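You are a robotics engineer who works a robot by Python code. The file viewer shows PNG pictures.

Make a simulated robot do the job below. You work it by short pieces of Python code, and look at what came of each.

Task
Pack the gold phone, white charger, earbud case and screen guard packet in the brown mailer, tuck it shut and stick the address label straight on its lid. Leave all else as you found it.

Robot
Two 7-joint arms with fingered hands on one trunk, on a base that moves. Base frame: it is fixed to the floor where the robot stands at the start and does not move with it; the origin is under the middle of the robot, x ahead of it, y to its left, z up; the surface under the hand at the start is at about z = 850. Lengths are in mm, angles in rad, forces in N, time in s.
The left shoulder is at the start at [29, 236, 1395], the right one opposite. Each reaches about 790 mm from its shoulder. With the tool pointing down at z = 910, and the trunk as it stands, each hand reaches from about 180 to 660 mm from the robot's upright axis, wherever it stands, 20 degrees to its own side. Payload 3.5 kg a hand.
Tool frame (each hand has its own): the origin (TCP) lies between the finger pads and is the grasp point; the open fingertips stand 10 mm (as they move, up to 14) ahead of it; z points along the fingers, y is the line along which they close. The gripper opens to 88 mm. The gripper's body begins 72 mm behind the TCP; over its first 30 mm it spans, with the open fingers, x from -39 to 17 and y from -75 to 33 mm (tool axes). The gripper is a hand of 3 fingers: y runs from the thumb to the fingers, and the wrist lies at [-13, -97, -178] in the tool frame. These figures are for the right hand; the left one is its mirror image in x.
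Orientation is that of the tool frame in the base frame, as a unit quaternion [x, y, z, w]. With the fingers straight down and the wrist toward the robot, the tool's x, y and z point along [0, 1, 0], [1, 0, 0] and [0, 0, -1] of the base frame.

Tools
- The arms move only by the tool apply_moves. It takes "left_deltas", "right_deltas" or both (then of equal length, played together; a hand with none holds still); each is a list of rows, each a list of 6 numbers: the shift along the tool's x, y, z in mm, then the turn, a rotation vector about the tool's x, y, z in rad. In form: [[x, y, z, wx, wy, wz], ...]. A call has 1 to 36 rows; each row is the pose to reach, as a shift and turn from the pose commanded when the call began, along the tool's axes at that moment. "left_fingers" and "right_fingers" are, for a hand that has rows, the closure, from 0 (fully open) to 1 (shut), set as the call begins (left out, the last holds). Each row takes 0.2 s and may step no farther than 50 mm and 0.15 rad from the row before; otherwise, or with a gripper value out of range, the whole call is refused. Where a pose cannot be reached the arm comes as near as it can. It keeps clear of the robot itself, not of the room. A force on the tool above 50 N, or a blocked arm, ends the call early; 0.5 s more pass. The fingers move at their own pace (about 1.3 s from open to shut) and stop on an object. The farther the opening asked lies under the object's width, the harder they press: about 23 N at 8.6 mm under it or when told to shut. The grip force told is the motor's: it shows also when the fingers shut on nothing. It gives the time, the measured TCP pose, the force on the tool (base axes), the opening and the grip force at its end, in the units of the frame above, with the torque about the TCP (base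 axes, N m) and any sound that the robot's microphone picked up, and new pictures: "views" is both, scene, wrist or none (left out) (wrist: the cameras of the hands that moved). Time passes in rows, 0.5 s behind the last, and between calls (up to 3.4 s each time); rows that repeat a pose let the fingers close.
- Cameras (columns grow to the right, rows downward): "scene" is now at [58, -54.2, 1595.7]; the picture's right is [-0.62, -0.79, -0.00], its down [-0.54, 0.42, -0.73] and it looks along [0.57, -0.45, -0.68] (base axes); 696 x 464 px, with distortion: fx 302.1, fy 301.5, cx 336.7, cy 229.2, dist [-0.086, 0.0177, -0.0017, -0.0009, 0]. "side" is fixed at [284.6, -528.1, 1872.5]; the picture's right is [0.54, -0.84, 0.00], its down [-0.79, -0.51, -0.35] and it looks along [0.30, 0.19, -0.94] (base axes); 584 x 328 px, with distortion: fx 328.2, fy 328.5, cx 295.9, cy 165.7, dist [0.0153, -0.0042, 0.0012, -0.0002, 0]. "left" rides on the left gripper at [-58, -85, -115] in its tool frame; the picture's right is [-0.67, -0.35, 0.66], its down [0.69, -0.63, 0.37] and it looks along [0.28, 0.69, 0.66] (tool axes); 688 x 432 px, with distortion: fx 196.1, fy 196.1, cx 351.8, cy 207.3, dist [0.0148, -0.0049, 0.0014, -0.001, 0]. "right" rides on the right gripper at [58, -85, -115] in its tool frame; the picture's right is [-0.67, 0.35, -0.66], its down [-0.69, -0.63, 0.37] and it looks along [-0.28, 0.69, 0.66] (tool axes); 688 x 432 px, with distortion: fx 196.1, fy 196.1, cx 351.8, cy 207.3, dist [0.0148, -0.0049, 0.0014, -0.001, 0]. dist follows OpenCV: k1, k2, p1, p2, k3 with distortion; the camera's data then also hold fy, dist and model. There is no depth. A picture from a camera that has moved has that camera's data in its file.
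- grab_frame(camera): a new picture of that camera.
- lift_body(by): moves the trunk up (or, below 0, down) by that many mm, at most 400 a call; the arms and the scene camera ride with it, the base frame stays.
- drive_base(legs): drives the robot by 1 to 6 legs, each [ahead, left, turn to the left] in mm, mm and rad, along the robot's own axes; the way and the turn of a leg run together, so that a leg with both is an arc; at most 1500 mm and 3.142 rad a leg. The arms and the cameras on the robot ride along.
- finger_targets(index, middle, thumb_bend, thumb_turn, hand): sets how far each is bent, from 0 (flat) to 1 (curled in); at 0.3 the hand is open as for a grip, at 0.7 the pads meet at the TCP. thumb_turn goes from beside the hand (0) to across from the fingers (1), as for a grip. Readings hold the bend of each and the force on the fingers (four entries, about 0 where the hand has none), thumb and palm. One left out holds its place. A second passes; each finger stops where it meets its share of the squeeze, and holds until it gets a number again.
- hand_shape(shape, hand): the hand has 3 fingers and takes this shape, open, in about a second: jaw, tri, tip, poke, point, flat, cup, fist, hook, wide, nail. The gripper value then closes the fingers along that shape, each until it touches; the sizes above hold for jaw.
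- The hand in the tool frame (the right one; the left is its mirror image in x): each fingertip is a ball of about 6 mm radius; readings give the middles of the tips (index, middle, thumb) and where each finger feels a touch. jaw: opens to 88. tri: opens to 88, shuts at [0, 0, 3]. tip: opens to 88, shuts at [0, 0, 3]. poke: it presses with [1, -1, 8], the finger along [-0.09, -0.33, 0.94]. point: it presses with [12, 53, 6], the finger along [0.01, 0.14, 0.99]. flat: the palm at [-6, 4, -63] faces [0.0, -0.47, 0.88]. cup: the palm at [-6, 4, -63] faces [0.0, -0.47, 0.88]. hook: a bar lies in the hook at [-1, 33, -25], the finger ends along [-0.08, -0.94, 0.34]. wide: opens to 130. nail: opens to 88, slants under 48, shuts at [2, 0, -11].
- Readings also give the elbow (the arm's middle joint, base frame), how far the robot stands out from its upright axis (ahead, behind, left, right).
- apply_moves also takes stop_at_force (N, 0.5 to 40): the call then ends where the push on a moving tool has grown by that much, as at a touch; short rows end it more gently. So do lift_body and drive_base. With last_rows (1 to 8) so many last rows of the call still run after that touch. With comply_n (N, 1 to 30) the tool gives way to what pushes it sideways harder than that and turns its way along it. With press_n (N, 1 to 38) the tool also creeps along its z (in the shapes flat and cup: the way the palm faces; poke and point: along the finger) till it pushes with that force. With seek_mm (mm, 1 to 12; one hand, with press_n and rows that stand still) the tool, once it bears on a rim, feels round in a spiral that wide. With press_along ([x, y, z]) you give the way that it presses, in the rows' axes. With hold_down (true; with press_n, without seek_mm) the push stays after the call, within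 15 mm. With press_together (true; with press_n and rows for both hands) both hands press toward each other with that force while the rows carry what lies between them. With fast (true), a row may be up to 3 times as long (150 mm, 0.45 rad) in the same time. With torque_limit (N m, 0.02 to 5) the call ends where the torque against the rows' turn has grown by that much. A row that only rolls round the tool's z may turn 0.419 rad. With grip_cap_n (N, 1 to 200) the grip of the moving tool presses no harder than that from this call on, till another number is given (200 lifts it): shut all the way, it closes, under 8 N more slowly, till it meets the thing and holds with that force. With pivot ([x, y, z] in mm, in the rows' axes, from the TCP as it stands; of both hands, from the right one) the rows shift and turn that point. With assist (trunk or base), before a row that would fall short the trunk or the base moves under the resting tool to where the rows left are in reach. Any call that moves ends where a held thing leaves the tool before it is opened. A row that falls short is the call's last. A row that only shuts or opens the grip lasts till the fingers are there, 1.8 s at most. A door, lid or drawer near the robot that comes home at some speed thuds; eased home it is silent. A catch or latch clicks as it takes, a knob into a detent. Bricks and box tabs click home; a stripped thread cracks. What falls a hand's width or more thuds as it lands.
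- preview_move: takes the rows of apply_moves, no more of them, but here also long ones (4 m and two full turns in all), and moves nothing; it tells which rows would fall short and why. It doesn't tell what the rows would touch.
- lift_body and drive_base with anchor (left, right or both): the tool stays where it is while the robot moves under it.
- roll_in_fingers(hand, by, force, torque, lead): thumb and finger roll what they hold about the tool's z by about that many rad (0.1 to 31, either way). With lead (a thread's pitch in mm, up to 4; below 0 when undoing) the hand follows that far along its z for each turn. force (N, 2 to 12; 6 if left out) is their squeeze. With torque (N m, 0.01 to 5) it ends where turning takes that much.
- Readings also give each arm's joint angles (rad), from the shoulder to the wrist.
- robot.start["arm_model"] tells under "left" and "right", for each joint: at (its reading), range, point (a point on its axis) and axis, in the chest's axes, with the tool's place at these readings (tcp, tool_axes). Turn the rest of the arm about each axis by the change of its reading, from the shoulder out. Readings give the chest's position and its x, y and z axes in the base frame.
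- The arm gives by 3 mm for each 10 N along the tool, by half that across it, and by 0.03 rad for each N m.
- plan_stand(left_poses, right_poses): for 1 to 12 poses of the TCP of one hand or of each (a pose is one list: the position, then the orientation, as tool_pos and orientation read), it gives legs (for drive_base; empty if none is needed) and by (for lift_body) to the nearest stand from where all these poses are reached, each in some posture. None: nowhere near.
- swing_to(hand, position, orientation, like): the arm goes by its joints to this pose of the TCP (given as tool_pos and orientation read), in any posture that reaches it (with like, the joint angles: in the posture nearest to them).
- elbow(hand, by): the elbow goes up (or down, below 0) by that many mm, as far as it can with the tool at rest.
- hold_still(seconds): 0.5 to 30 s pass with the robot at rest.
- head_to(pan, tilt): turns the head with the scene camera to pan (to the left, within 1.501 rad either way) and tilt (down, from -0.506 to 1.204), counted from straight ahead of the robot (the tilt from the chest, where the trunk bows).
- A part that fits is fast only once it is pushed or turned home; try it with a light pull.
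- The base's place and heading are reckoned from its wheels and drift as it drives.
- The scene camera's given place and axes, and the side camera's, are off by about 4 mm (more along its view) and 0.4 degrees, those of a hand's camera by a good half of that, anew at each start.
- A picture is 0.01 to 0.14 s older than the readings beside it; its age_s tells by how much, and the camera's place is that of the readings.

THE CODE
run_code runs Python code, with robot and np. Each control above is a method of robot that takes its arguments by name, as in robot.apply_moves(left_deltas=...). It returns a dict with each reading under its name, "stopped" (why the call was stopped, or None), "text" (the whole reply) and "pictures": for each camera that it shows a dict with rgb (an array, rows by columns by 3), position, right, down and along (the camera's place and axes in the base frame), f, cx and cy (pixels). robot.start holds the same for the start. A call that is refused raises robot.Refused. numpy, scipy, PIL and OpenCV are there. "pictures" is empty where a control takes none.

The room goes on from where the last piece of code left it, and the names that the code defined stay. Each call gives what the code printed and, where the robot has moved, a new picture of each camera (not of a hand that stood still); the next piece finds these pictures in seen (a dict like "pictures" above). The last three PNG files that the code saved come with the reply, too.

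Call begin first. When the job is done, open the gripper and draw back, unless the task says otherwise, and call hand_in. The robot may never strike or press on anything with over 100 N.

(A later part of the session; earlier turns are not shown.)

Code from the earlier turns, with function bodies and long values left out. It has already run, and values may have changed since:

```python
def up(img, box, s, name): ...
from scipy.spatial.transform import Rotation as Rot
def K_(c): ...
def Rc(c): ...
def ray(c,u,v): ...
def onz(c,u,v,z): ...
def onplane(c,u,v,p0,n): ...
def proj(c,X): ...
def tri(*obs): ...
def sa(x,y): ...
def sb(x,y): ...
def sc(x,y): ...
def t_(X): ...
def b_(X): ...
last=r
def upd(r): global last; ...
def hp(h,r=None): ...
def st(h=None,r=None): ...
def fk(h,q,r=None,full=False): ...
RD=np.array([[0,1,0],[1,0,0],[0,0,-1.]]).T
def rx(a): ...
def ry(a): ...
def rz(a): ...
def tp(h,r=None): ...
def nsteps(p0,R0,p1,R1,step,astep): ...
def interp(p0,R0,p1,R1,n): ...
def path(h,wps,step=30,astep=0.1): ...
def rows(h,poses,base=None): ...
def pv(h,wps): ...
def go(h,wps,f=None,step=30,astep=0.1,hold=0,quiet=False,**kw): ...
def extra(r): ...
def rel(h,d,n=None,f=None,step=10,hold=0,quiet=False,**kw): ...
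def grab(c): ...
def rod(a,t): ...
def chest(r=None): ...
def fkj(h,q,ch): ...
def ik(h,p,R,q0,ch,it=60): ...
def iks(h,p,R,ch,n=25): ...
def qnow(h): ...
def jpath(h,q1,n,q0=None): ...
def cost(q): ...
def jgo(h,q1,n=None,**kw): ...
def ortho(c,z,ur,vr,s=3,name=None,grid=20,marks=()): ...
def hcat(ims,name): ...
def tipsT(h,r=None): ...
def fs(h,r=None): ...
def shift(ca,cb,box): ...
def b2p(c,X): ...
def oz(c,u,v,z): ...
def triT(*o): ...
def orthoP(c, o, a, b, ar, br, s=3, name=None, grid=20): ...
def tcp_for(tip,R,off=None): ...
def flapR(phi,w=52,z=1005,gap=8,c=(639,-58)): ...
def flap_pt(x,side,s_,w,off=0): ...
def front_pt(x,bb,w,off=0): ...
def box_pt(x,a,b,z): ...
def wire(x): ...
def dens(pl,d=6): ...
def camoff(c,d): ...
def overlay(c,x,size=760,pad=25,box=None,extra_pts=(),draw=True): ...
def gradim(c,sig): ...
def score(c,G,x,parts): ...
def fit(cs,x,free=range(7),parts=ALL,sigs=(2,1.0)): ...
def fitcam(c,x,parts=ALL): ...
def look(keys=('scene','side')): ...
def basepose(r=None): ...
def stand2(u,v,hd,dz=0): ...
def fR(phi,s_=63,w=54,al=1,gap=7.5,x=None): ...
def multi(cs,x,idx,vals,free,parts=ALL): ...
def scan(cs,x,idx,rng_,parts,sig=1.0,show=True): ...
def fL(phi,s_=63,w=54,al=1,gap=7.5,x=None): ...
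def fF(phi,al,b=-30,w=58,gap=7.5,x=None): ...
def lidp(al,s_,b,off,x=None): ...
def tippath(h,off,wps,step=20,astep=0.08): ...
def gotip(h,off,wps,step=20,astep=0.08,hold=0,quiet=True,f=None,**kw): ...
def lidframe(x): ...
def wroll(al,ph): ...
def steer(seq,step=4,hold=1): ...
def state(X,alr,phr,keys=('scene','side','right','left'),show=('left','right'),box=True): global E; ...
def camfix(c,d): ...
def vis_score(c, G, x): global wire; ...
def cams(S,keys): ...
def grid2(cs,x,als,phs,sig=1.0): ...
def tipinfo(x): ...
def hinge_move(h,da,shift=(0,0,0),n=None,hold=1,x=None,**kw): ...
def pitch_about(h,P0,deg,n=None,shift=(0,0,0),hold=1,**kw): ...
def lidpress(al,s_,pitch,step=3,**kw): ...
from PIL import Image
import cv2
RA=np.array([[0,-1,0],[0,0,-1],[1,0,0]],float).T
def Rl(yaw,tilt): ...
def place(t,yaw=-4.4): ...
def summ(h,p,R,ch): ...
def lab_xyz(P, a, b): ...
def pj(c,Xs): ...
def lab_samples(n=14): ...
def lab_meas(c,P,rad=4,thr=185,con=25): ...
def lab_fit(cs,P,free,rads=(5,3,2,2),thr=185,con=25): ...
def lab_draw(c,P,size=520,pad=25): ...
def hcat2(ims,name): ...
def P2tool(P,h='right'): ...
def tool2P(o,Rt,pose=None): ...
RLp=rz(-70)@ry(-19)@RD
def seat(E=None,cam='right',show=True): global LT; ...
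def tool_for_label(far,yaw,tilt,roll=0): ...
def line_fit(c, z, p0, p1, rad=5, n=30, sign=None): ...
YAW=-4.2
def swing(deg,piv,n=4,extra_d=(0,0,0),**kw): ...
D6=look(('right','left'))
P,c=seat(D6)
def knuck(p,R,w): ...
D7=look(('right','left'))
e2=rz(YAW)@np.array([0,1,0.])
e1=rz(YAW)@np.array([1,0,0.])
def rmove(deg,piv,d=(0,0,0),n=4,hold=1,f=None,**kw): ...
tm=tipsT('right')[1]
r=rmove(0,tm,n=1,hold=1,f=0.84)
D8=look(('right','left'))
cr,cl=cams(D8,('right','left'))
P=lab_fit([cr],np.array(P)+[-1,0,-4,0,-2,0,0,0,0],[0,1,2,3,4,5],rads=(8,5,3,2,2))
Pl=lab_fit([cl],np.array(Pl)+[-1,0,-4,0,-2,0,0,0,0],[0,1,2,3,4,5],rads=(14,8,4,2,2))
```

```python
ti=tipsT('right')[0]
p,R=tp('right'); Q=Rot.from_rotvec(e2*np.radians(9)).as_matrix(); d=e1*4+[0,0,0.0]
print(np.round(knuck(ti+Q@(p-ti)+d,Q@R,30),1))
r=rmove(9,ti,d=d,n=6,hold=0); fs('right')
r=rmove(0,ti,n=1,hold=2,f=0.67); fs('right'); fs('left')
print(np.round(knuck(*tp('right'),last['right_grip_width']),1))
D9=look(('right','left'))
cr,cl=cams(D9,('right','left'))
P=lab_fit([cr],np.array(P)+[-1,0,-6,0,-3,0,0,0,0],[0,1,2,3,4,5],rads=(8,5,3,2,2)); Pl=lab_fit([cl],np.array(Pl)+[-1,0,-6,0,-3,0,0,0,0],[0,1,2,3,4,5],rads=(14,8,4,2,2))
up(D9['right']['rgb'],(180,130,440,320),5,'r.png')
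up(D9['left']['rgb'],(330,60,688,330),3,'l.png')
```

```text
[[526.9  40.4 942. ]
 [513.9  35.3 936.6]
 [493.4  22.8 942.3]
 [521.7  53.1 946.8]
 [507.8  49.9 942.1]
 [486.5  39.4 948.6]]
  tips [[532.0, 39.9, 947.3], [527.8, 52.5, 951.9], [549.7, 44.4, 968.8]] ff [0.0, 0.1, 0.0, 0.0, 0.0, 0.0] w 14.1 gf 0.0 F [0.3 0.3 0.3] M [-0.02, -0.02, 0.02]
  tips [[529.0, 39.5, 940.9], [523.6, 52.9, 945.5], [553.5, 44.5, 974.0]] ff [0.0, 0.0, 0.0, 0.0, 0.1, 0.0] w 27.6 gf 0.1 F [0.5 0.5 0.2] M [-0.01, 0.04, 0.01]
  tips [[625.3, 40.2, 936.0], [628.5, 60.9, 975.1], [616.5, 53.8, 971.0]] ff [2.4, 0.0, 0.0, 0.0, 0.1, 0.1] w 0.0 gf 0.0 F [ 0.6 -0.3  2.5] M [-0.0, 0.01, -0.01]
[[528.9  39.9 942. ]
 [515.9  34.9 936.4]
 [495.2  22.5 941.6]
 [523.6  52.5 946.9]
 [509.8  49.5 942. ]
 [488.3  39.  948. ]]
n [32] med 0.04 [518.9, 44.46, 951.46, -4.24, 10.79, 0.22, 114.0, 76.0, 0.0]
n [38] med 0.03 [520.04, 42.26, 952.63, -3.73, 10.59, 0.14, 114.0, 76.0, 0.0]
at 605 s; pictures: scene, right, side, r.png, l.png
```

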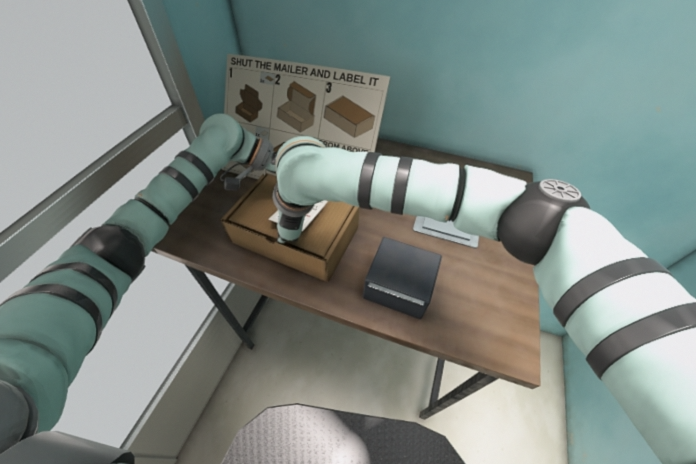

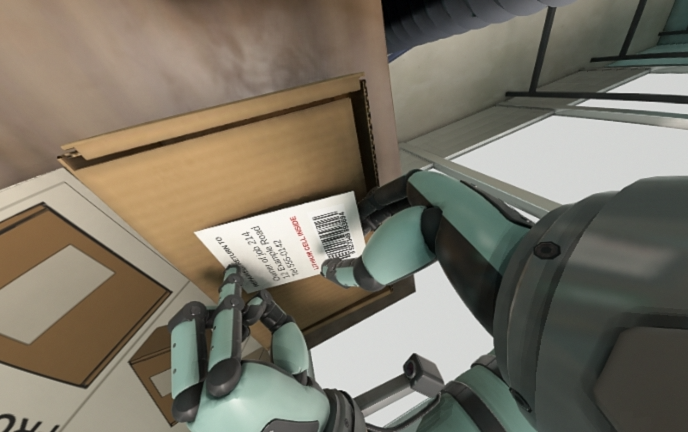

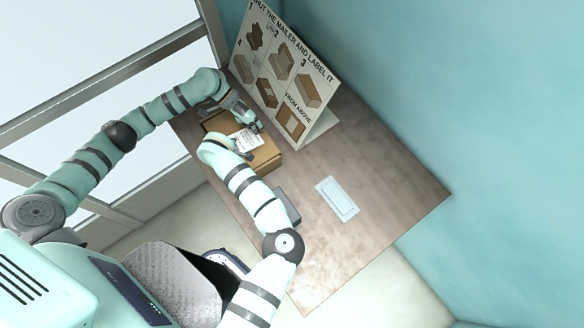

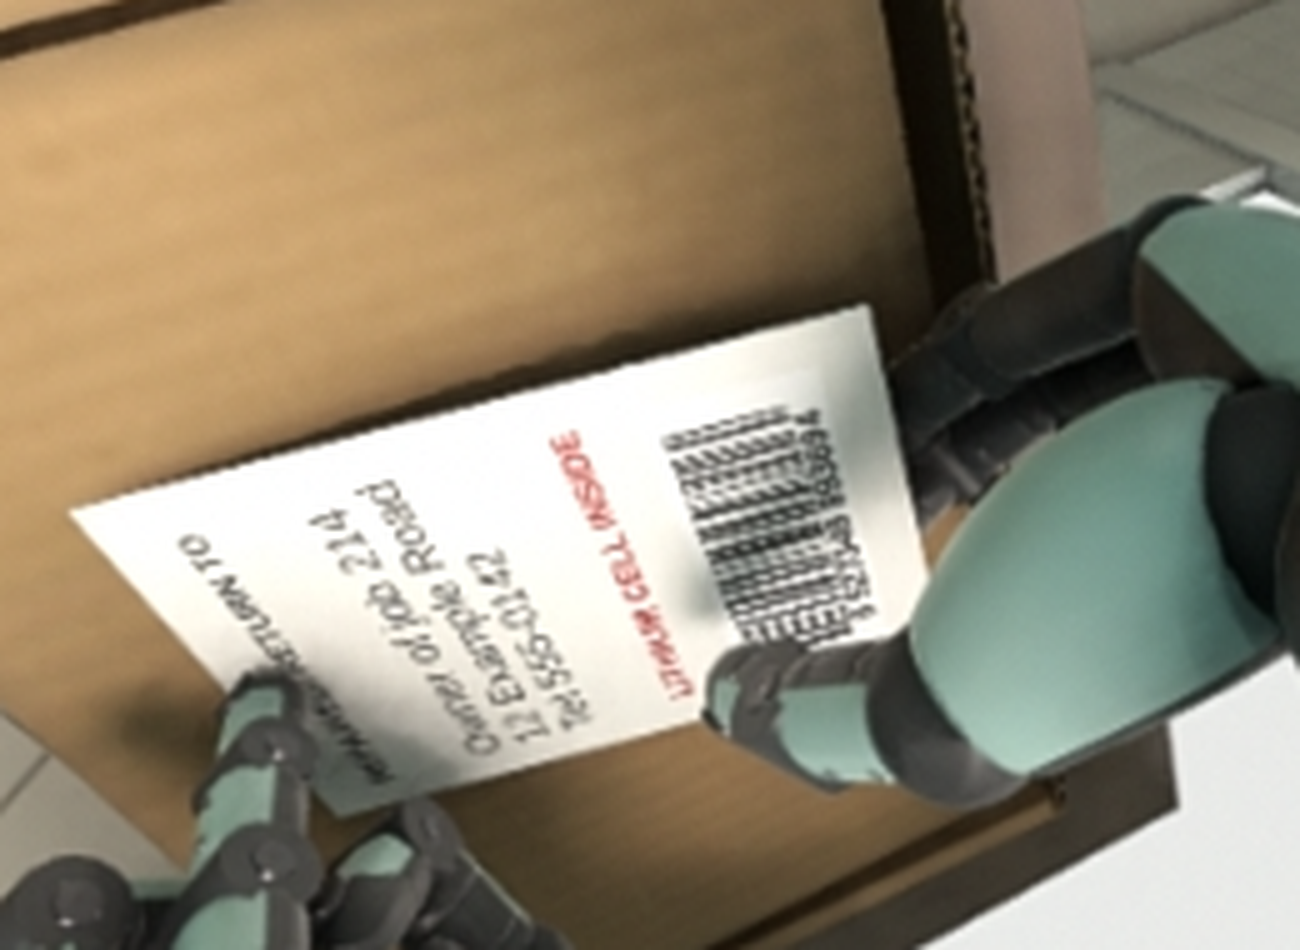

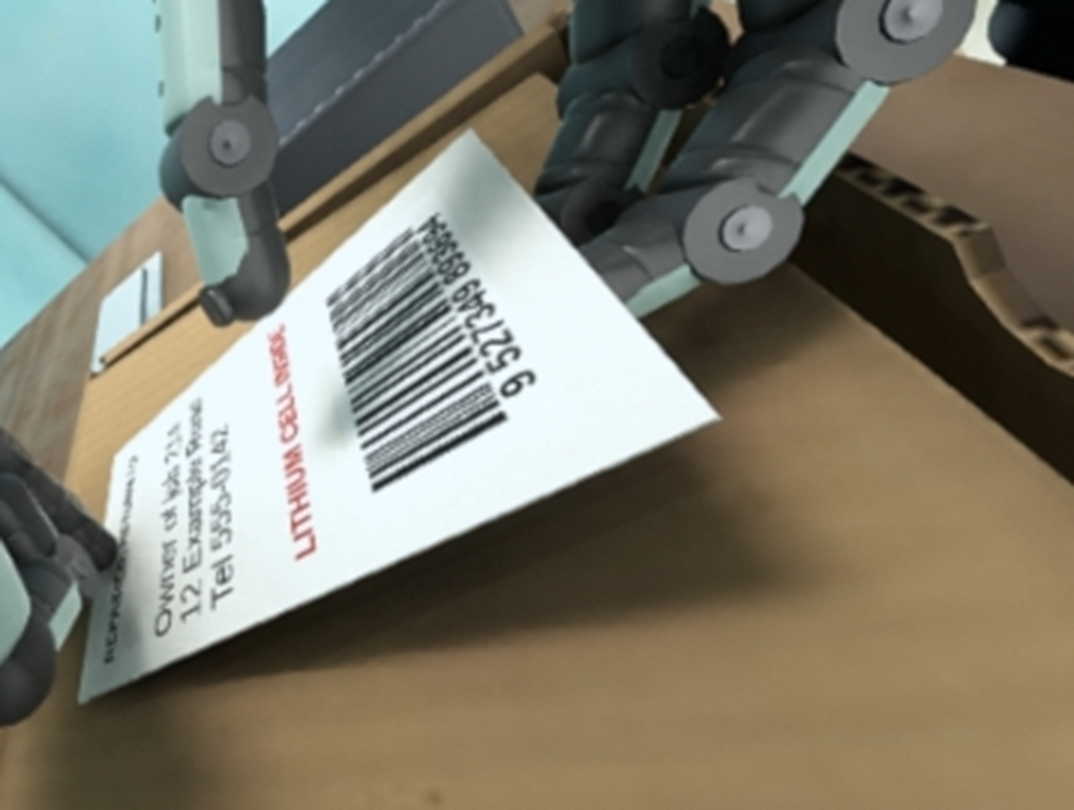

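```python
r=rmove(0,ti,d=-e1*12+[0,0,0.5],n=8,hold=0); fs('right'); fs('left')
Da=look(('right',)); cr=cams(Da,('right',))[0]
P=lab_fit([cr],np.array(P)+[0,0,-4,0,-2,0,0,0,0],[0,1,2,3,4,5],rads=(8,5,3,2,2))
r=rmove(0,ti,d=-e1*10+[0,0,1.5],n=7,hold=2); fs('right'); fs('left'); extra(r)
Db=look(('right','left'))
cr,cl=cams(Db,('right','left'))
P=lab_fit([cr],[517,44.5,930,-4.2,0,0,114,76,0],[0,1,2,3,4,5],rads=(8,5,3,2,2)); Pl=lab_fit([cl],[518,42.5,931,-3.8,0,0,114,76,0],[0,1,2,3,4,5],rads=(14,8,4,2,2))
up(Db['right']['rgb'],(160,130,440,320),5,'r.png')
up(Db['left']['rgb'],(330,60,688,330),3,'l.png')
```

```text
tips [[517.2, 40.6, 940.9], [511.9, 54.0, 945.5], [541.8, 45.6, 974.0]] ff [0.1, 0.0, 0.0, 0.0, 0.0, 0.0] w 27.6 gf 0.1 F [0.2 0.4 0.7] M [0.03, 0.01, -0.03]
  tips [[623.2, 42.7, 937.4], [628.3, 59.7, 976.0], [616.9, 53.4, 971.2]] ff [1.5, 0.0, 0.1, 0.0, 0.0, 0.0] w 0.0 gf 0.1 F [0.4 1.2 0.8] M [-0.01, -0.0, 0.01]
n [35] med 0.04 [516.48, 48.05, 948.34, -4.73, 8.56, 0.36, 114.0, 76.0, 0.0]
  tips [[507.4, 40.7, 942.8], [502.0, 54.1, 947.4], [532.0, 45.7, 975.9]] ff [0.0, 0.0, 0.1, 0.0, 0.0, 0.1] w 27.6 gf 0.0 F [0.8 1.  0.3] M [-0.01, 0.01, -0.02]
  tips [[625.2, 39.4, 935.8], [628.6, 60.2, 974.3], [616.9, 52.7, 970.1]] ff [0.9, 0.0, 0.1, 0.0, 0.0, 0.0] w 0.0 gf 0.0 F [ 0.6 -0.8  1.2] M [-0.04, -0.0, 0.02]
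  >> right joints allow a turn about the tool's z of: [1.92, -1.571]
  >> stops so far: 1
n [40] med 0.01 [516.22, 46.82, 928.24, -4.45, -1.57, 0.21, 114.0, 76.0, 0.0]
n [44] med 0.03 [515.48, 44.65, 926.77, -3.95, -2.24, 0.1, 114.0, 76.0, 0.0]
at 609 s; pictures: scene, right, side, r.png, l.png
```

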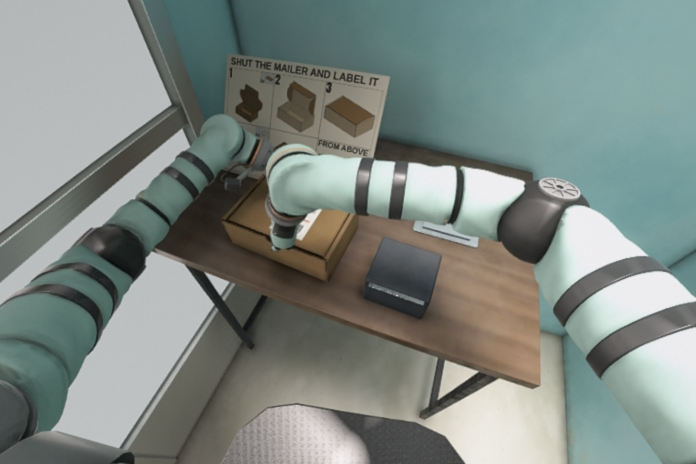

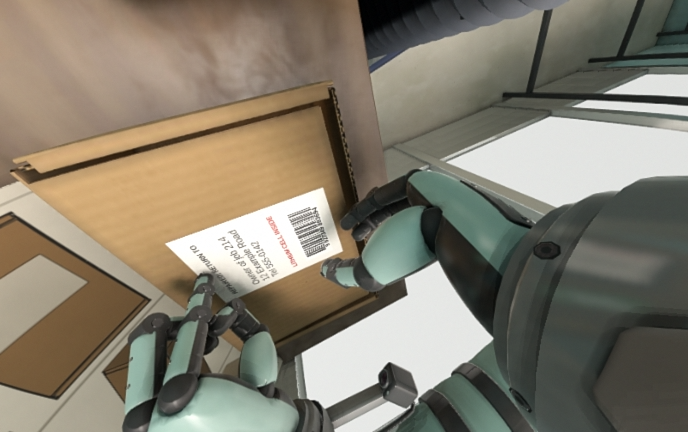

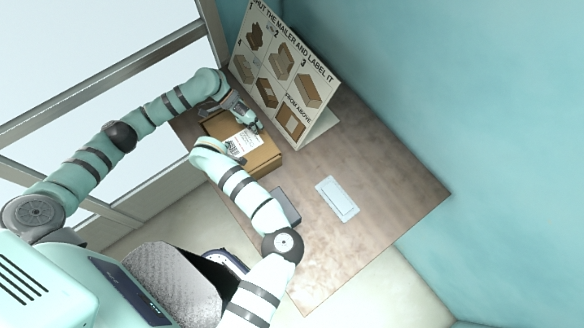

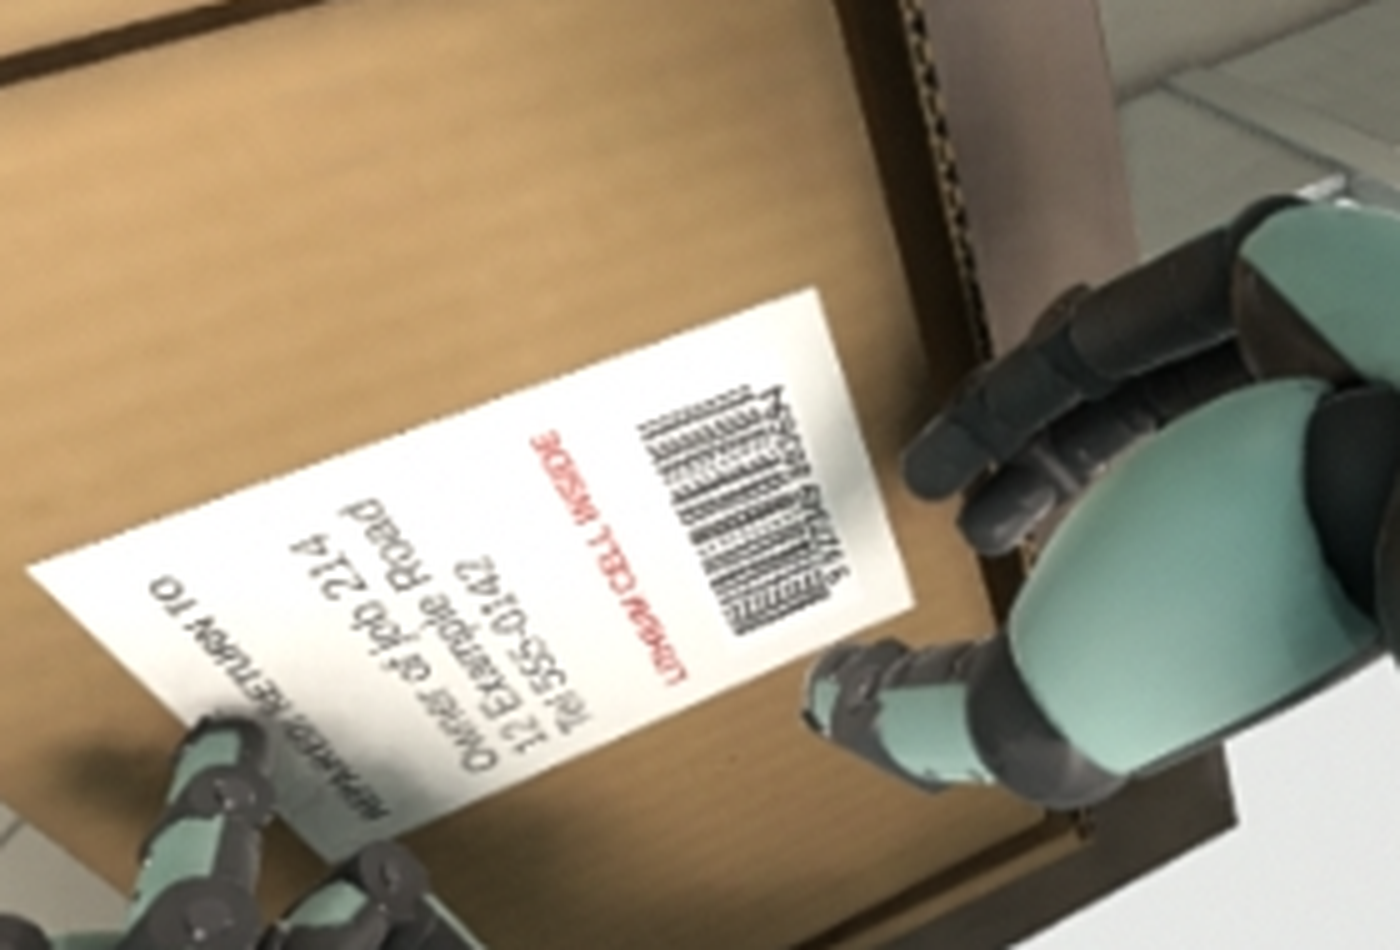

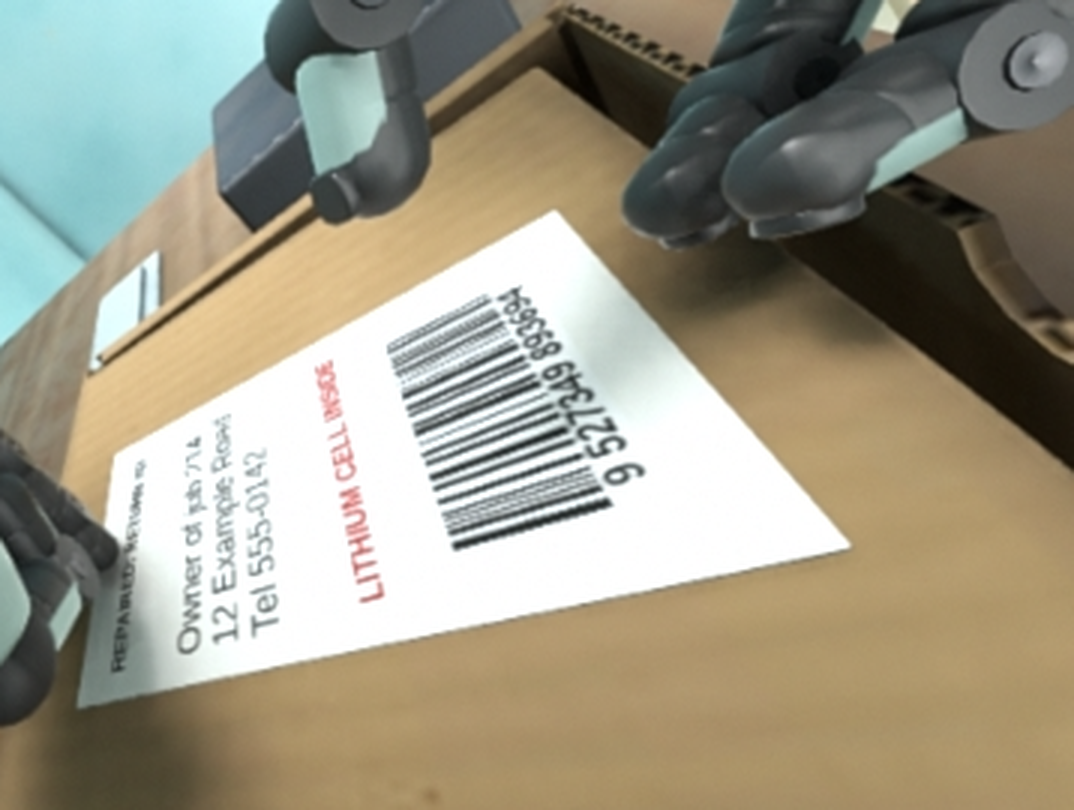

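```python
p,R=tp('right')
r=go('right',[(p+[-8,0,14],R,7),(p+[-30,-30,50],R,15),(np.array([480,-70,1020.]),Rl(-4.2,20)@rz(30)@RA,20)],astep=0.06,hold=0); 
# left: press where it stands, then lift
r=upd(robot.apply_moves(left_deltas=[[0,0,0,0,0,0]]*8,press_n=6)); fs('left'); print(r['stopped'],[l for l in r['text'].split('\n') if 'sound' in l or 'hear' in l])
PK=np.array([-1.0,1.0,2.8])
def labp(a,b,h=0,P_=None):
    x=lab_xyz(P_ if P_ is not None else PL,[a/114],[b/76])[0]; return x+[0,0,h]
PL=np.array([516.2,46.5,927.3,-4.3,-1.6,0,114,76,0])
def dab(a,b,N=6,n=7):
    t=tipsT('left')[0]
    gotip('left',PK,[(t+[0,0,8],RLp,8),(labp(a,b,14),RLp,15),(labp(a,b,7.5),RLp,4)],hold=0)
    r=upd(robot.apply_moves(left_deltas=[[0,0,0,0,0,0]]*n,press_n=N))
    t=tipsT('left')[0]; print((a,b),'tip',np.round(t,1),'over label',round(t[2]-labp(a,b)[2],1),'ff',last['left_finger forces'][:2],'F',last.get('left_mean force'),r['stopped'],[l for l in r['text'].split('\n') if 'sound' in l or 'hear' in l or 'reach' in l])
    return r
r=dab(57,0)
Dc=look(('right','left')); cr,cl=cams(Dc,('right','left'))
P=lab_fit([cr],PL,[0,1,2,3,4,5],rads=(5,3,2,2))
print(r['text'][:1500])
Image.fromarray(Dc['right']['rgb']).resize((1376,864),Image.LANCZOS).save('r.png')
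```

```text
right T [ 480.   -69.8 1020.9] y [-0.346, 0.021, -0.938] z [0.845, 0.442, -0.302] F [ 0.1 -0.3 -0.6] w 27.6 gf 0.0 elb [ 494.  -384.9 1228.9] q [1.67, 0.45, -1.478, 2.093, 1.363, -1.653, -0.698]
  >> right joints allow a turn about the tool's z of: [2.443, -1.222]
  >> stops so far: 1
  tips [[625.1, 40.2, 935.3], [628.1, 61.2, 973.8], [616.4, 53.6, 969.6]] ff [6.5, 0.0, 0.0, 0.0, 0.0, 0.0] w 0.0 gf 0.2 F [ 1.1 -2.1  7.1] M [-0.06, 0.01, 0.02]
None []
(57, 0) tip [572.1  43.2 933. ] over label 4.1 ff [4.7, 0.0] F [-0.39, 1.19, 5.59] None []
n [40] med 0.02 [515.92, 47.26, 927.82, -4.53, -1.97, -0.15, 114.0, 76.0, 0.0]
time_s: 617.9
left_tool_pos: [555.3, -150.1, 935.7]
left_orientation: [0.987, 0.003, 0.001, 0.164]
left_contact_force: [0.0, 1.6, 4.3]
left_mean force: [-0.39, 1.19, 5.59]
left_ft_torque: [-0.02, 0.02, -0.02]
left_grip_width: 0.0
left_grip_force: 0.1
left_shape: poke
left_bend: [0.71, 0.93, 1.0, 1.0]
left_finger forces: [4.7, 0.0, 0.0, 0.0, 0.0, 0.1]
left_fingertips: [[-1.9, 0.2, 2.9], [8.4, -3.4, -39.8], [-4.3, -2.9, -35.2]]
left_touch: [[-4.2, 3.5, 8.7], -, -]
left_joint angles: [0.77, 0.756, -0.476, 1.377, 2.201, -1.44, -0.691]
left_elbow: [308.7, 127.2, 1042.0]
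right_tool_pos: [428.9, -226.8, 1021.8]
right_orientation: [-0.559, 0.582, -0.346, 0.479]
right_contact_force: [-1.0, 0.1, 0.5]
right_mean force: [0.05, -0.14, 0.07]
right_ft_torque: [0.0, -0.02, 0.03]
right_grip_width: 27.6
right_grip_force: 0.0
right_shape: jaw
right_bend: [0.57, 0.57, 0.58, 1.0]
right_finger forces: [0.0, 0.0, 0.1, 0.0, 0.0, 0.1]
right_fingertips: [[5.8, 20.1, 3.5], [-9.3, 20.4, 4.0], [-0.7, -20.9, 2.7]]
right_joint angles: [1.67, 0.452, -1.478, 2.091, 1.365, -1.651, -0.702]
right_elbow: [336.3, -528.3, 1228.9]
left joints allow a turn about the tool's z of: [3.491, -2.443]
trunk travel left (down, up): [-276.0, 178.0]
robot x, y, heading: [12.3, -242.6, -0.132]
stands out: [576.0, 258.0, 485.0, 312.0]
chest position: [9.7, -241.3, 1200.1]
chest axes: [[0.9875, -0.1309, -0.0876], [0.1313, 0.9913, -0.0013], [0.087, -0.0102, 0.9962]]
head pan, tilt: [0.152, 0.799]
stops so far: 1
at 618 s; pictures: scene, right, left, side, r.png
```

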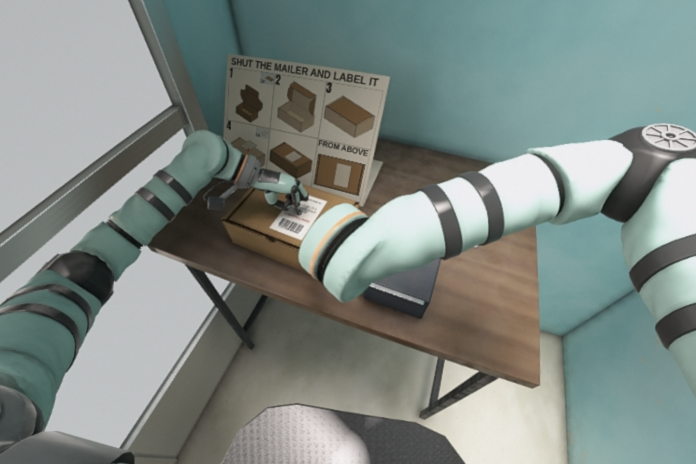

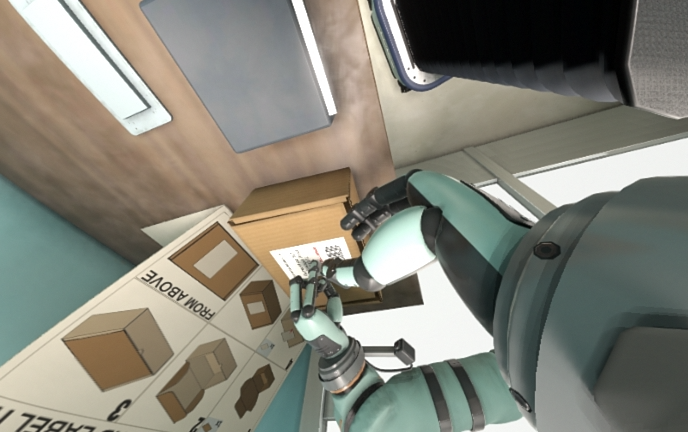

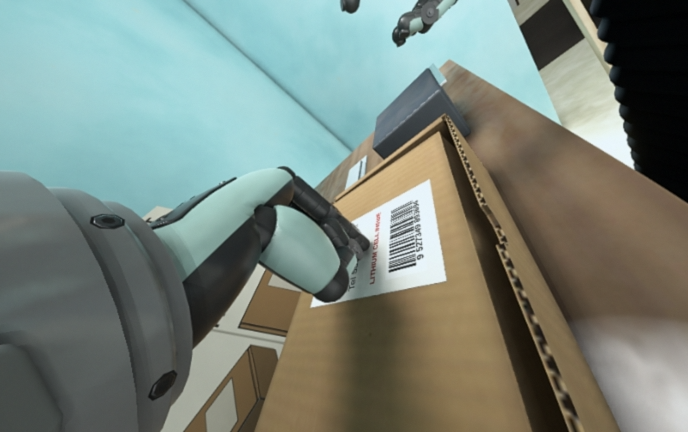

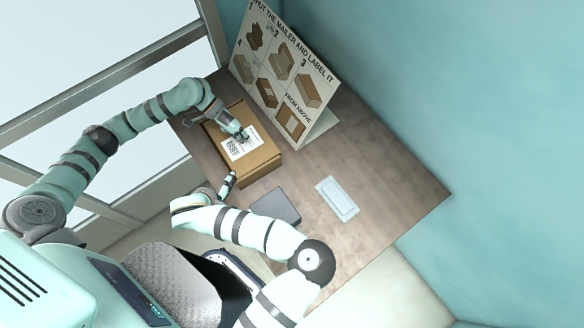

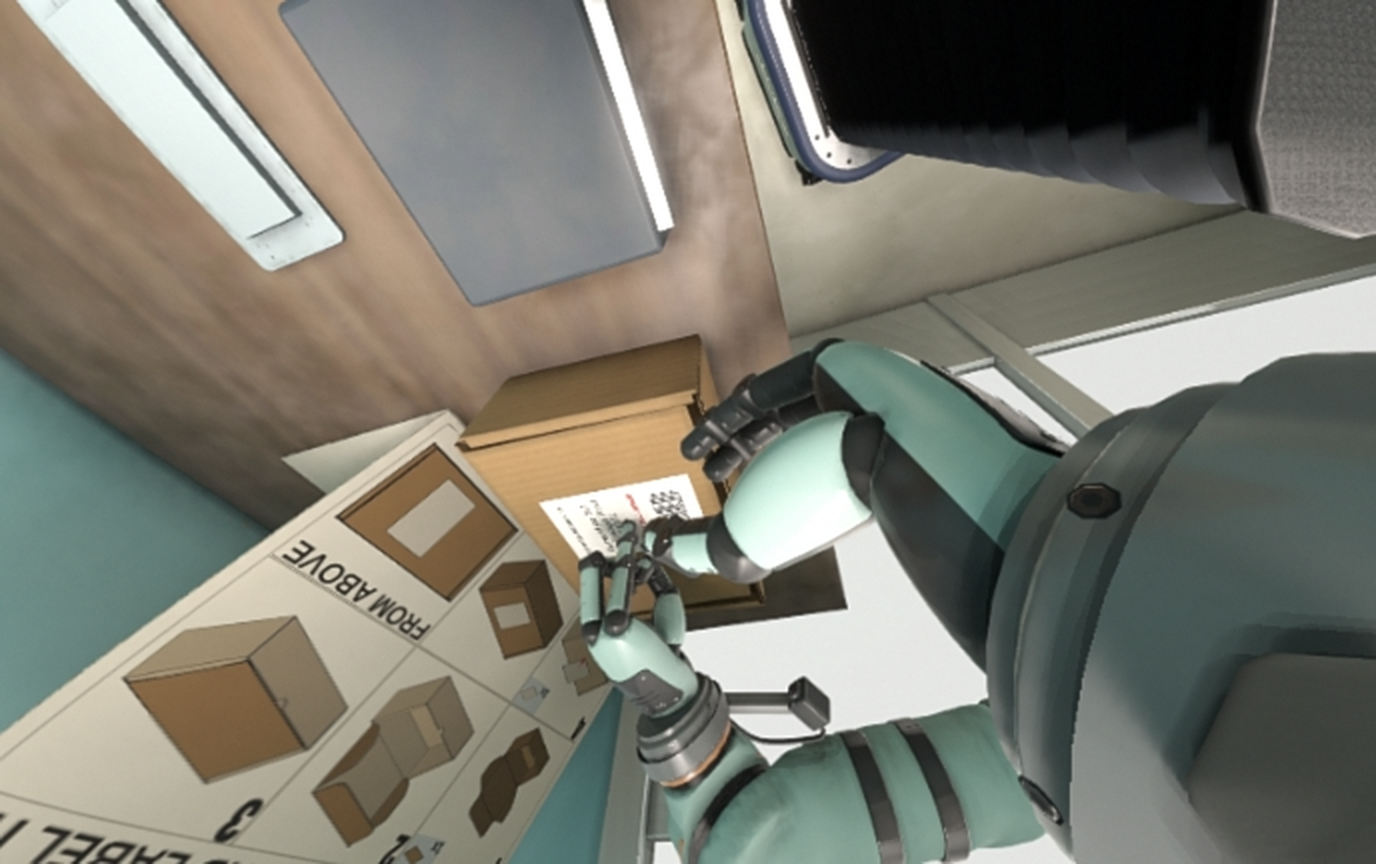

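```python
r=upd(robot.apply_moves(left_deltas=[[0,0,0,0,0,0]]*10,press_n=10)); fs('left')
for a,b in [(57,-27),(80,-27),(104,-27),(104,0),(104,27),(80,27),(80,0),(57,27)]:
    r=dab(a,b,N=8,n=7)
    if r['stopped']: break
print(t_(last['left_elbow']))
```

```text
tips [[572.4, 41.8, 932.8], [576.2, 62.5, 972.5], [564.1, 55.5, 968.9]] ff [9.9, 0.0, 0.1, 0.0, 0.1, 0.0] w 0.0 gf 0.2 F [0.1 2.2 9.6] M [-0.03, 0.01, -0.03]
(57, -27) tip [570.9  13.3 932. ] over label 3.1 ff [7.9, 0.1] F [-0.22, 0.87, 7.42] None []
(80, -27) tip [592.2  14.4 933.7] over label 4.2 ff [7.7, 0.0] F [-0.21, 0.89, 6.84] None []
(104, -27) tip [617.   12.8 933.7] over label 3.5 ff [8.2, 0.1] F [-0.67, -0.15, 6.76] None []
(104, 0) tip [618.2  40.1 934. ] over label 3.8 ff [8.6, 0.0] F [-1.0, 1.29, 7.06] None []
(104, 27) tip [621.   66.4 933.1] over label 2.9 ff [6.6, 0.0] F [-0.64, 1.56, 7.39] None []
(80, 27) tip [595.4  70.4 933. ] over label 3.5 ff [7.6, 0.1] F [-0.62, 0.95, 6.73] None []
(80, 0) tip [594.3  42.6 933. ] over label 3.5 ff [7.9, 0.0] F [-0.68, 1.74, 7.02] None []
(57, 27) tip [574.1  68.2 932.8] over label 3.9 ff [8.5, 0.0] F [-0.49, 1.07, 7.49] None []
[ 249.3  229.  1052.5]
at 645 s; pictures: scene, left, side
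```

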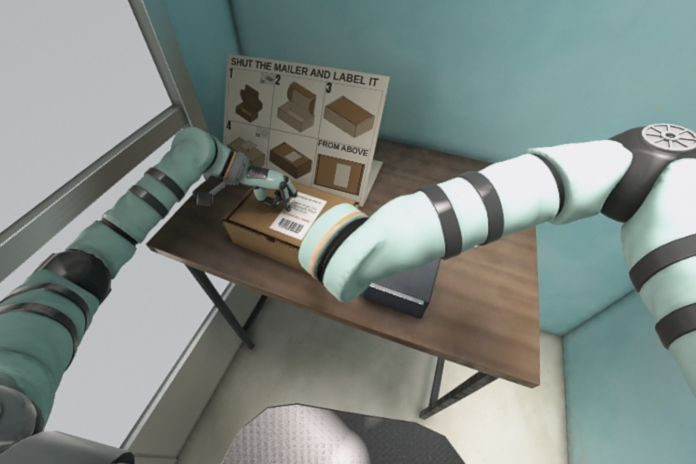

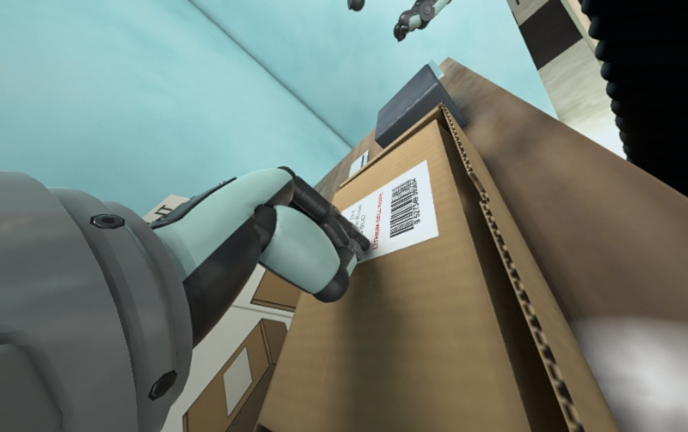

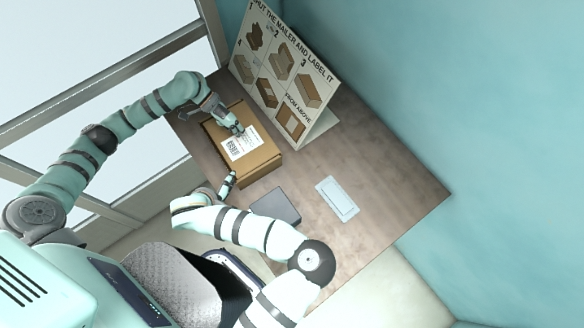

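```python
for a,b in [(34,27),(34,0),(34,-27),(10,-27),(10,0),(10,27)]:
    r=dab(a,b,N=8,n=7); ev=t_(last['left_elbow'])[1]
    if r['stopped'] or ev>315 or 929<0: print('elbow',ev); break
print(t_(last['left_elbow']))
t=tipsT('left')[0]
r=gotip('left',PK,[(t+[0,0,10],RLp,8),(labp(57,0,30),RLp,15)],hold=1)
Dd=look(('right','left')); cr,cl=cams(Dd,('right','left'))
P=lab_fit([cr],PL,[0,1,2,3,4,5],rads=(5,3,2,2)); Pl=lab_fit([cl],PL,[0,1,2,3,4,5],rads=(8,5,3,2,2))
Image.fromarray(Dd['left']['rgb']).resize((1376,864),Image.LANCZOS).save('l.png')
```

```text
(34, 27) tip [552.1  71.7 934.3] over label 6.0 ff [7.4, 0.0] F [-0.01, 0.52, 6.97] None []
(34, 0) tip [548.2  46.4 934. ] over label 5.7 ff [7.8, 0.1] F [-1.03, 0.41, 7.19] None []
(34, -27) tip [548.6  15.8 932.5] over label 4.3 ff [6.4, 0.0] F [-1.53, 1.18, 7.23] None []
(10, -27) tip [522.8  19.  932.1] over label 4.5 ff [7.6, 0.0] F [-1.07, 0.66, 7.09] None []
(10, 0) tip [525.7  46.1 931.2] over label 3.6 ff [7.8, 0.0] F [-0.18, 0.19, 7.08] None []
(10, 27) tip [527.1  73.7 933.4] over label 5.9 ff [8.6, 0.0] F [-1.28, 0.81, 7.45] None []
[ 204.   249.7 1043. ]
n [40] med 0.02 [515.45, 45.17, 929.2, -4.3, -1.59, 0.2, 114.0, 76.0, 0.0]
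n [38] med 0.05 [517.11, 45.21, 928.28, -4.04, -2.03, 0.47, 114.0, 76.0, 0.0]
at 666 s; pictures: scene, left, side, l.png
```

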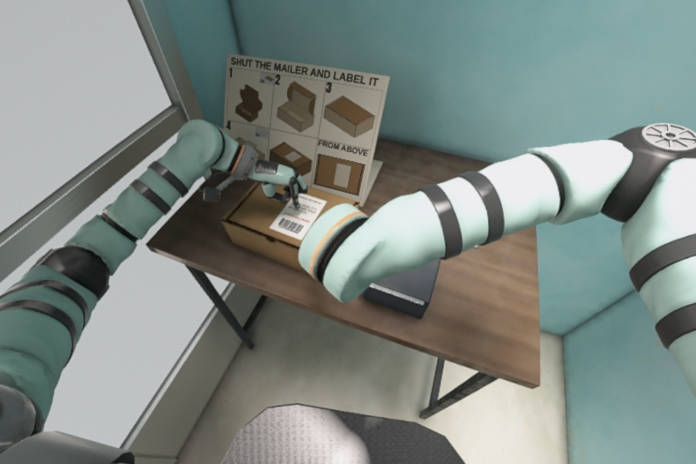

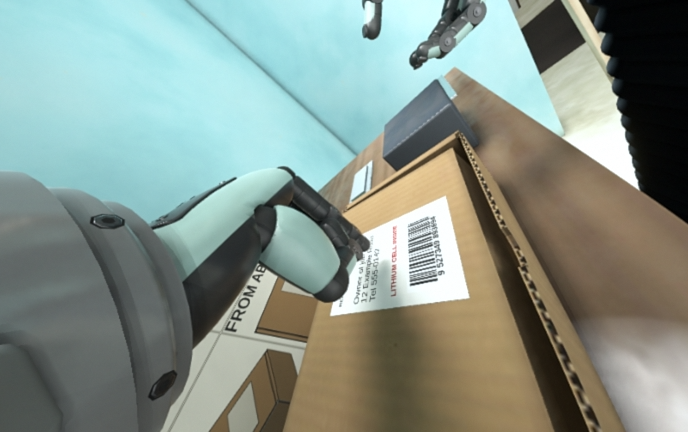

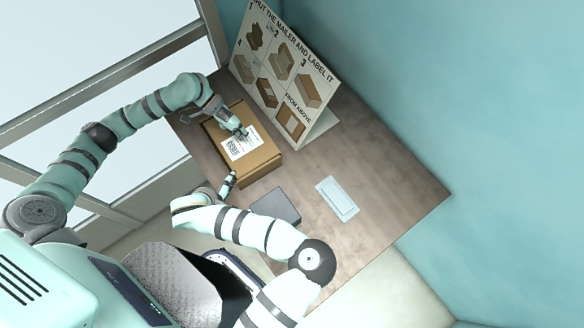

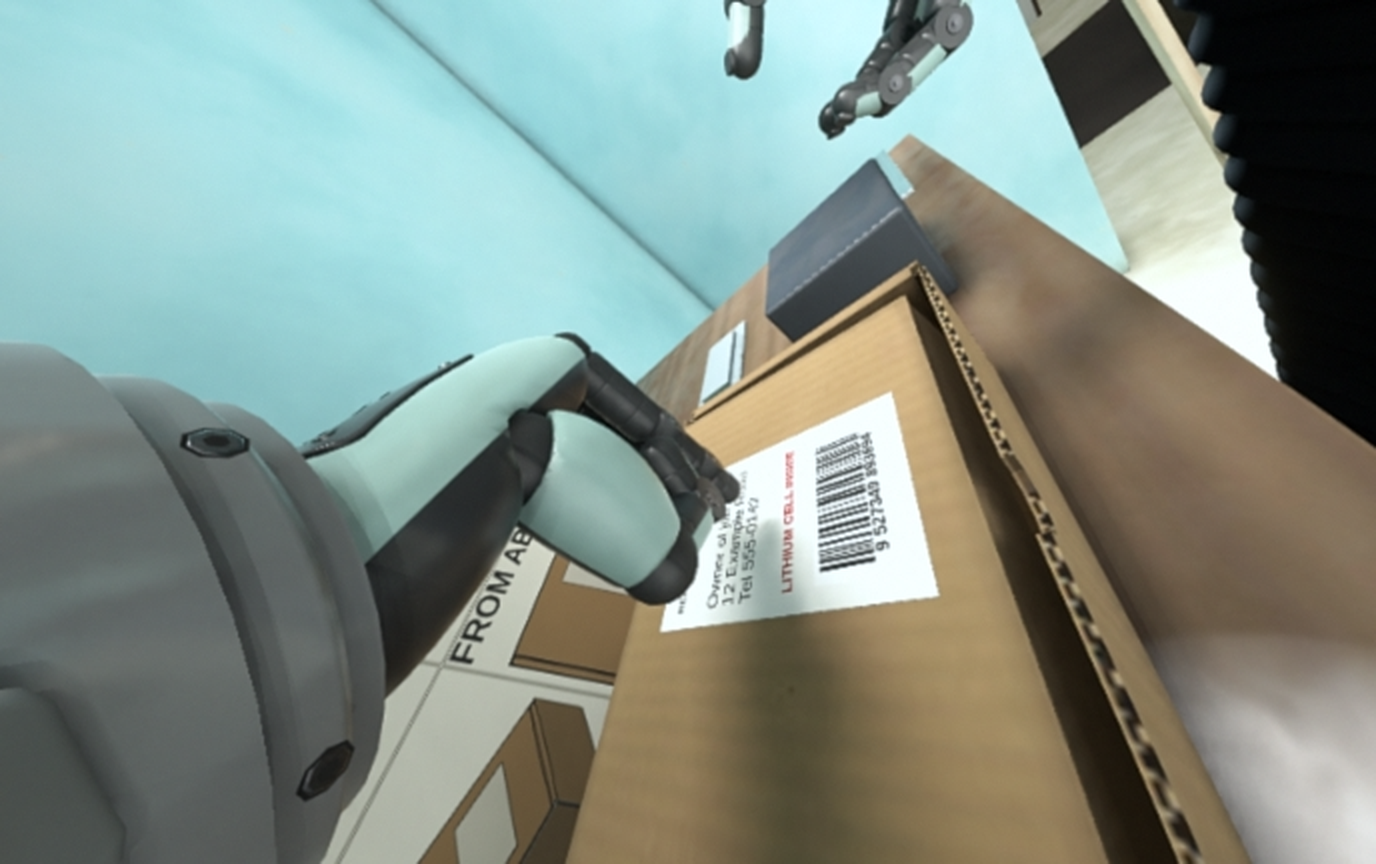

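```python
r=dab(45,0,N=2,n=5)
S0=look(('right',)); c0=cams(S0,('right',))[0]; Pa=lab_fit([c0],P,[0,1,3],rads=(3,2,2))
p,R=tp('left'); d=R.T@(e1*22)
r=upd(robot.apply_moves(left_deltas=[[*map(float,d*k/11),0,0,0] for k in range(1,12)],press_n=2)); fs('left'); print(r['stopped'])
S1=look(('right',)); c1=cams(S1,('right',))[0]; Pb=lab_fit([c1],Pa,[0,1,3],rads=(10,6,3,2,2))
print('box shift px',shift(S0['right'],S1['right'],(232,165,345,222)))
print(line_fit(c0,930.6,(500,-57.5),(635,-67.5),sign=1,rad=3),line_fit(c1,930.6,(500,-57.5),(635,-67.5),sign=1,rad=3))
hcat2([cv2.resize(S['right']['rgb'][160:320,220:400],None,fx=3.5,fy=3.5,interpolation=cv2.INTER_CUBIC) for S in (S0,S1)],'cmp.png')
```

```text
(45, 0) tip [560.1  44.2 933.5] over label 4.9 ff [0.8, 0.1] F [0.22, 0.29, 0.18] None []
n [38] med 0.02 [515.52, 45.12, 929.2, -4.31, -1.59, 0.2, 114.0, 76.0, 0.0]
  tips [[582.9, 42.1, 933.3], [586.7, 62.5, 972.4], [575.0, 55.2, 968.8]] ff [2.0, 0.0, 0.1, 0.0, 0.0, 0.1] w 0.0 gf 0.1 F [-0.4  0.4  1.7] M [-0.05, 0.03, -0.02]
None
n [36] med 0.04 [515.38, 45.1, 929.2, -4.28, -1.59, 0.2, 114.0, 76.0, 0.0]
box shift px [-0.28, -0.04]
(np.float64(-4.21), array([499.9, -59.2]), array([634.9, -69.1]), 30) (np.float64(-4.22), array([499.9, -59.1]), array([634.9, -69.1]), 30)
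at 672 s; pictures: scene, left, side, cmp.png
```

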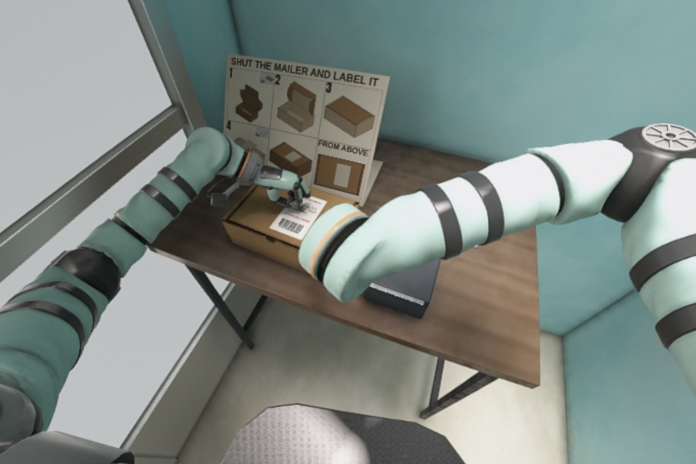

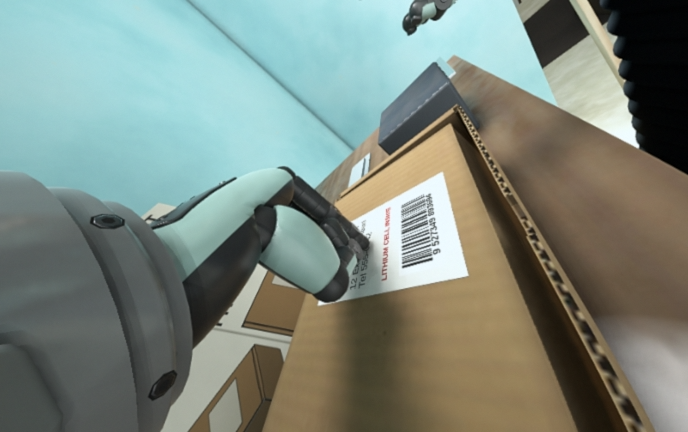

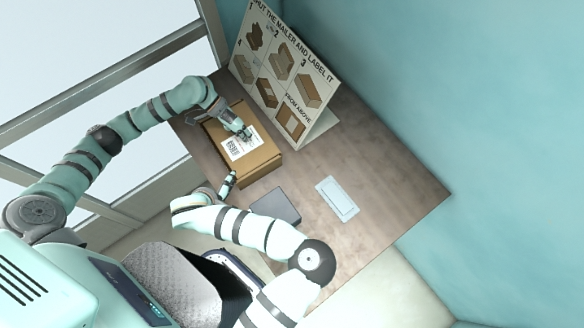

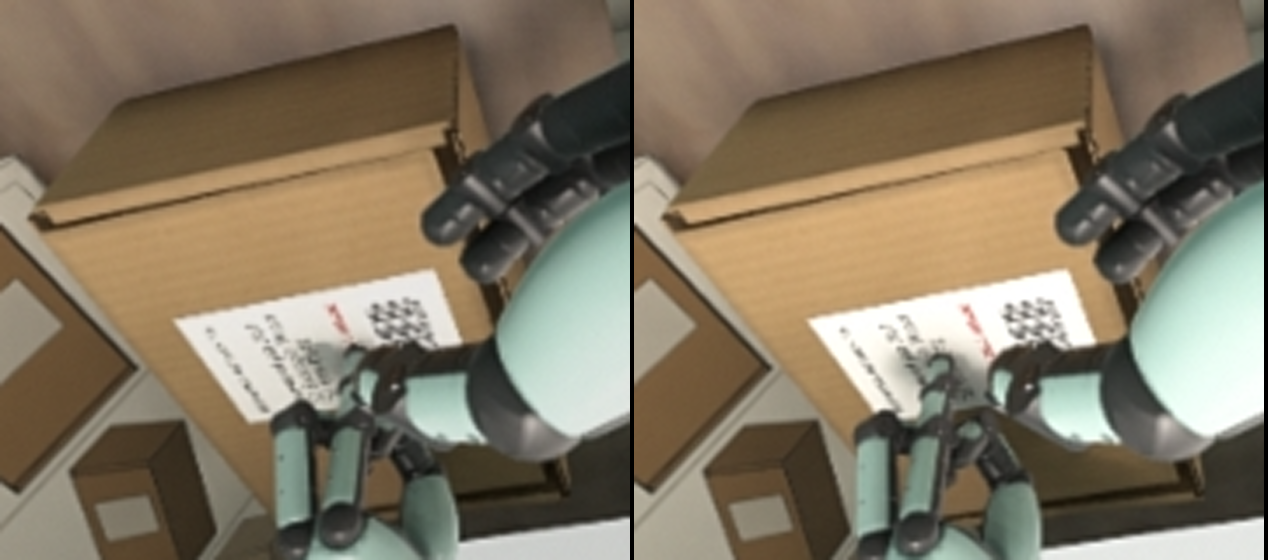

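```python
t=tipsT('left')[0]
r=gotip('left',PK,[(t+[0,0,12],RLp,6),(t+[0,10,80],RLp,20),(np.array([520,90,1070.]),rz(-35)@ry(-15)@RD,20)],astep=0.06,hold=0); st('left')
p,R=tp('right')
r=go('right',[(np.array([470,-230,1080.]),Rl(-4.2,25)@rz(30)@RA,25)],astep=0.06,f=0.0,hold=2)
r=upd(robot.hand_shape(shape='jaw',hand='left')); fs('left'); fs('right')
r=upd(robot.hold_still(seconds=8))
F1=look(('scene','side','left','right'))
s0=robot.start['pictures']['side']['rgb']; s1=F1['side']['rgb']
hcat2([cv2.resize(s[0:300,130:470],None,fx=2.2,fy=2.2,interpolation=cv2.INTER_CUBIC) for s in (s0,s1)],'cmp.png')
cS=cams(F1,('scene',))[0]
ortho(cS,930,(470,680),(-90,200),3,'o1.png',grid=0)
up(F1['scene']['rgb'],(190,140,400,300),5,'sc.png')
```

```text
left T [ 518.9   89.6 1074. ] y [0.791, -0.555, 0.256] z [0.211, -0.146, -0.967] F [ 0.9 -0.2 -0.3] w 0.0 gf 0.0 elb [ 162.5  305.  1140.7] q [0.693, 1.248, -0.363, 2.033, 1.796, -1.126, 0.271]
right T [ 470.7 -199.6 1067.3] y [-0.407, 0.026, -0.913] z [0.823, 0.444, -0.355] F [-0.   0.7  0.7] w 81.0 gf 0.0 elb [ 485.9 -526.4 1209.6] q [1.438, 0.869, -1.141, 2.515, 1.611, -1.852, -0.766]
  >> right hand out of reach, approached as far as the arm can: row 6 (row 6: joint 4 at its end (1 is at the shoulder); short by 9.0 mm and 0.0 rad)
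  >> right joints allow a turn about the tool's z of: [0.0, -1.92]
  >> stops so far: 1
  tips [[552.0, 60.4, 1081.3], [559.7, 71.3, 1081.9], [482.4, 115.5, 1059.4]] ff [0.0, 0.0, 0.0, 0.1, 0.0, 0.1] w 79.0 gf 0.1 F [-0.1  0.2  0.5] M [0.01, -0.03, 0.03]
  tips [[454.9, -201.6, 1020.4], [449.2, -187.8, 1022.8], [490.9, -201.3, 1112.6]] ff [0.1, 0.0, 0.0, 0.1, 0.0, 0.1] w 81.0 gf 0.1 F [ 0.2 -0.3  0.2] M [0.02, 0.02, -0.01]
at 687 s; pictures: scene, right, left, side, cmp.png, o1.png, sc.png
```

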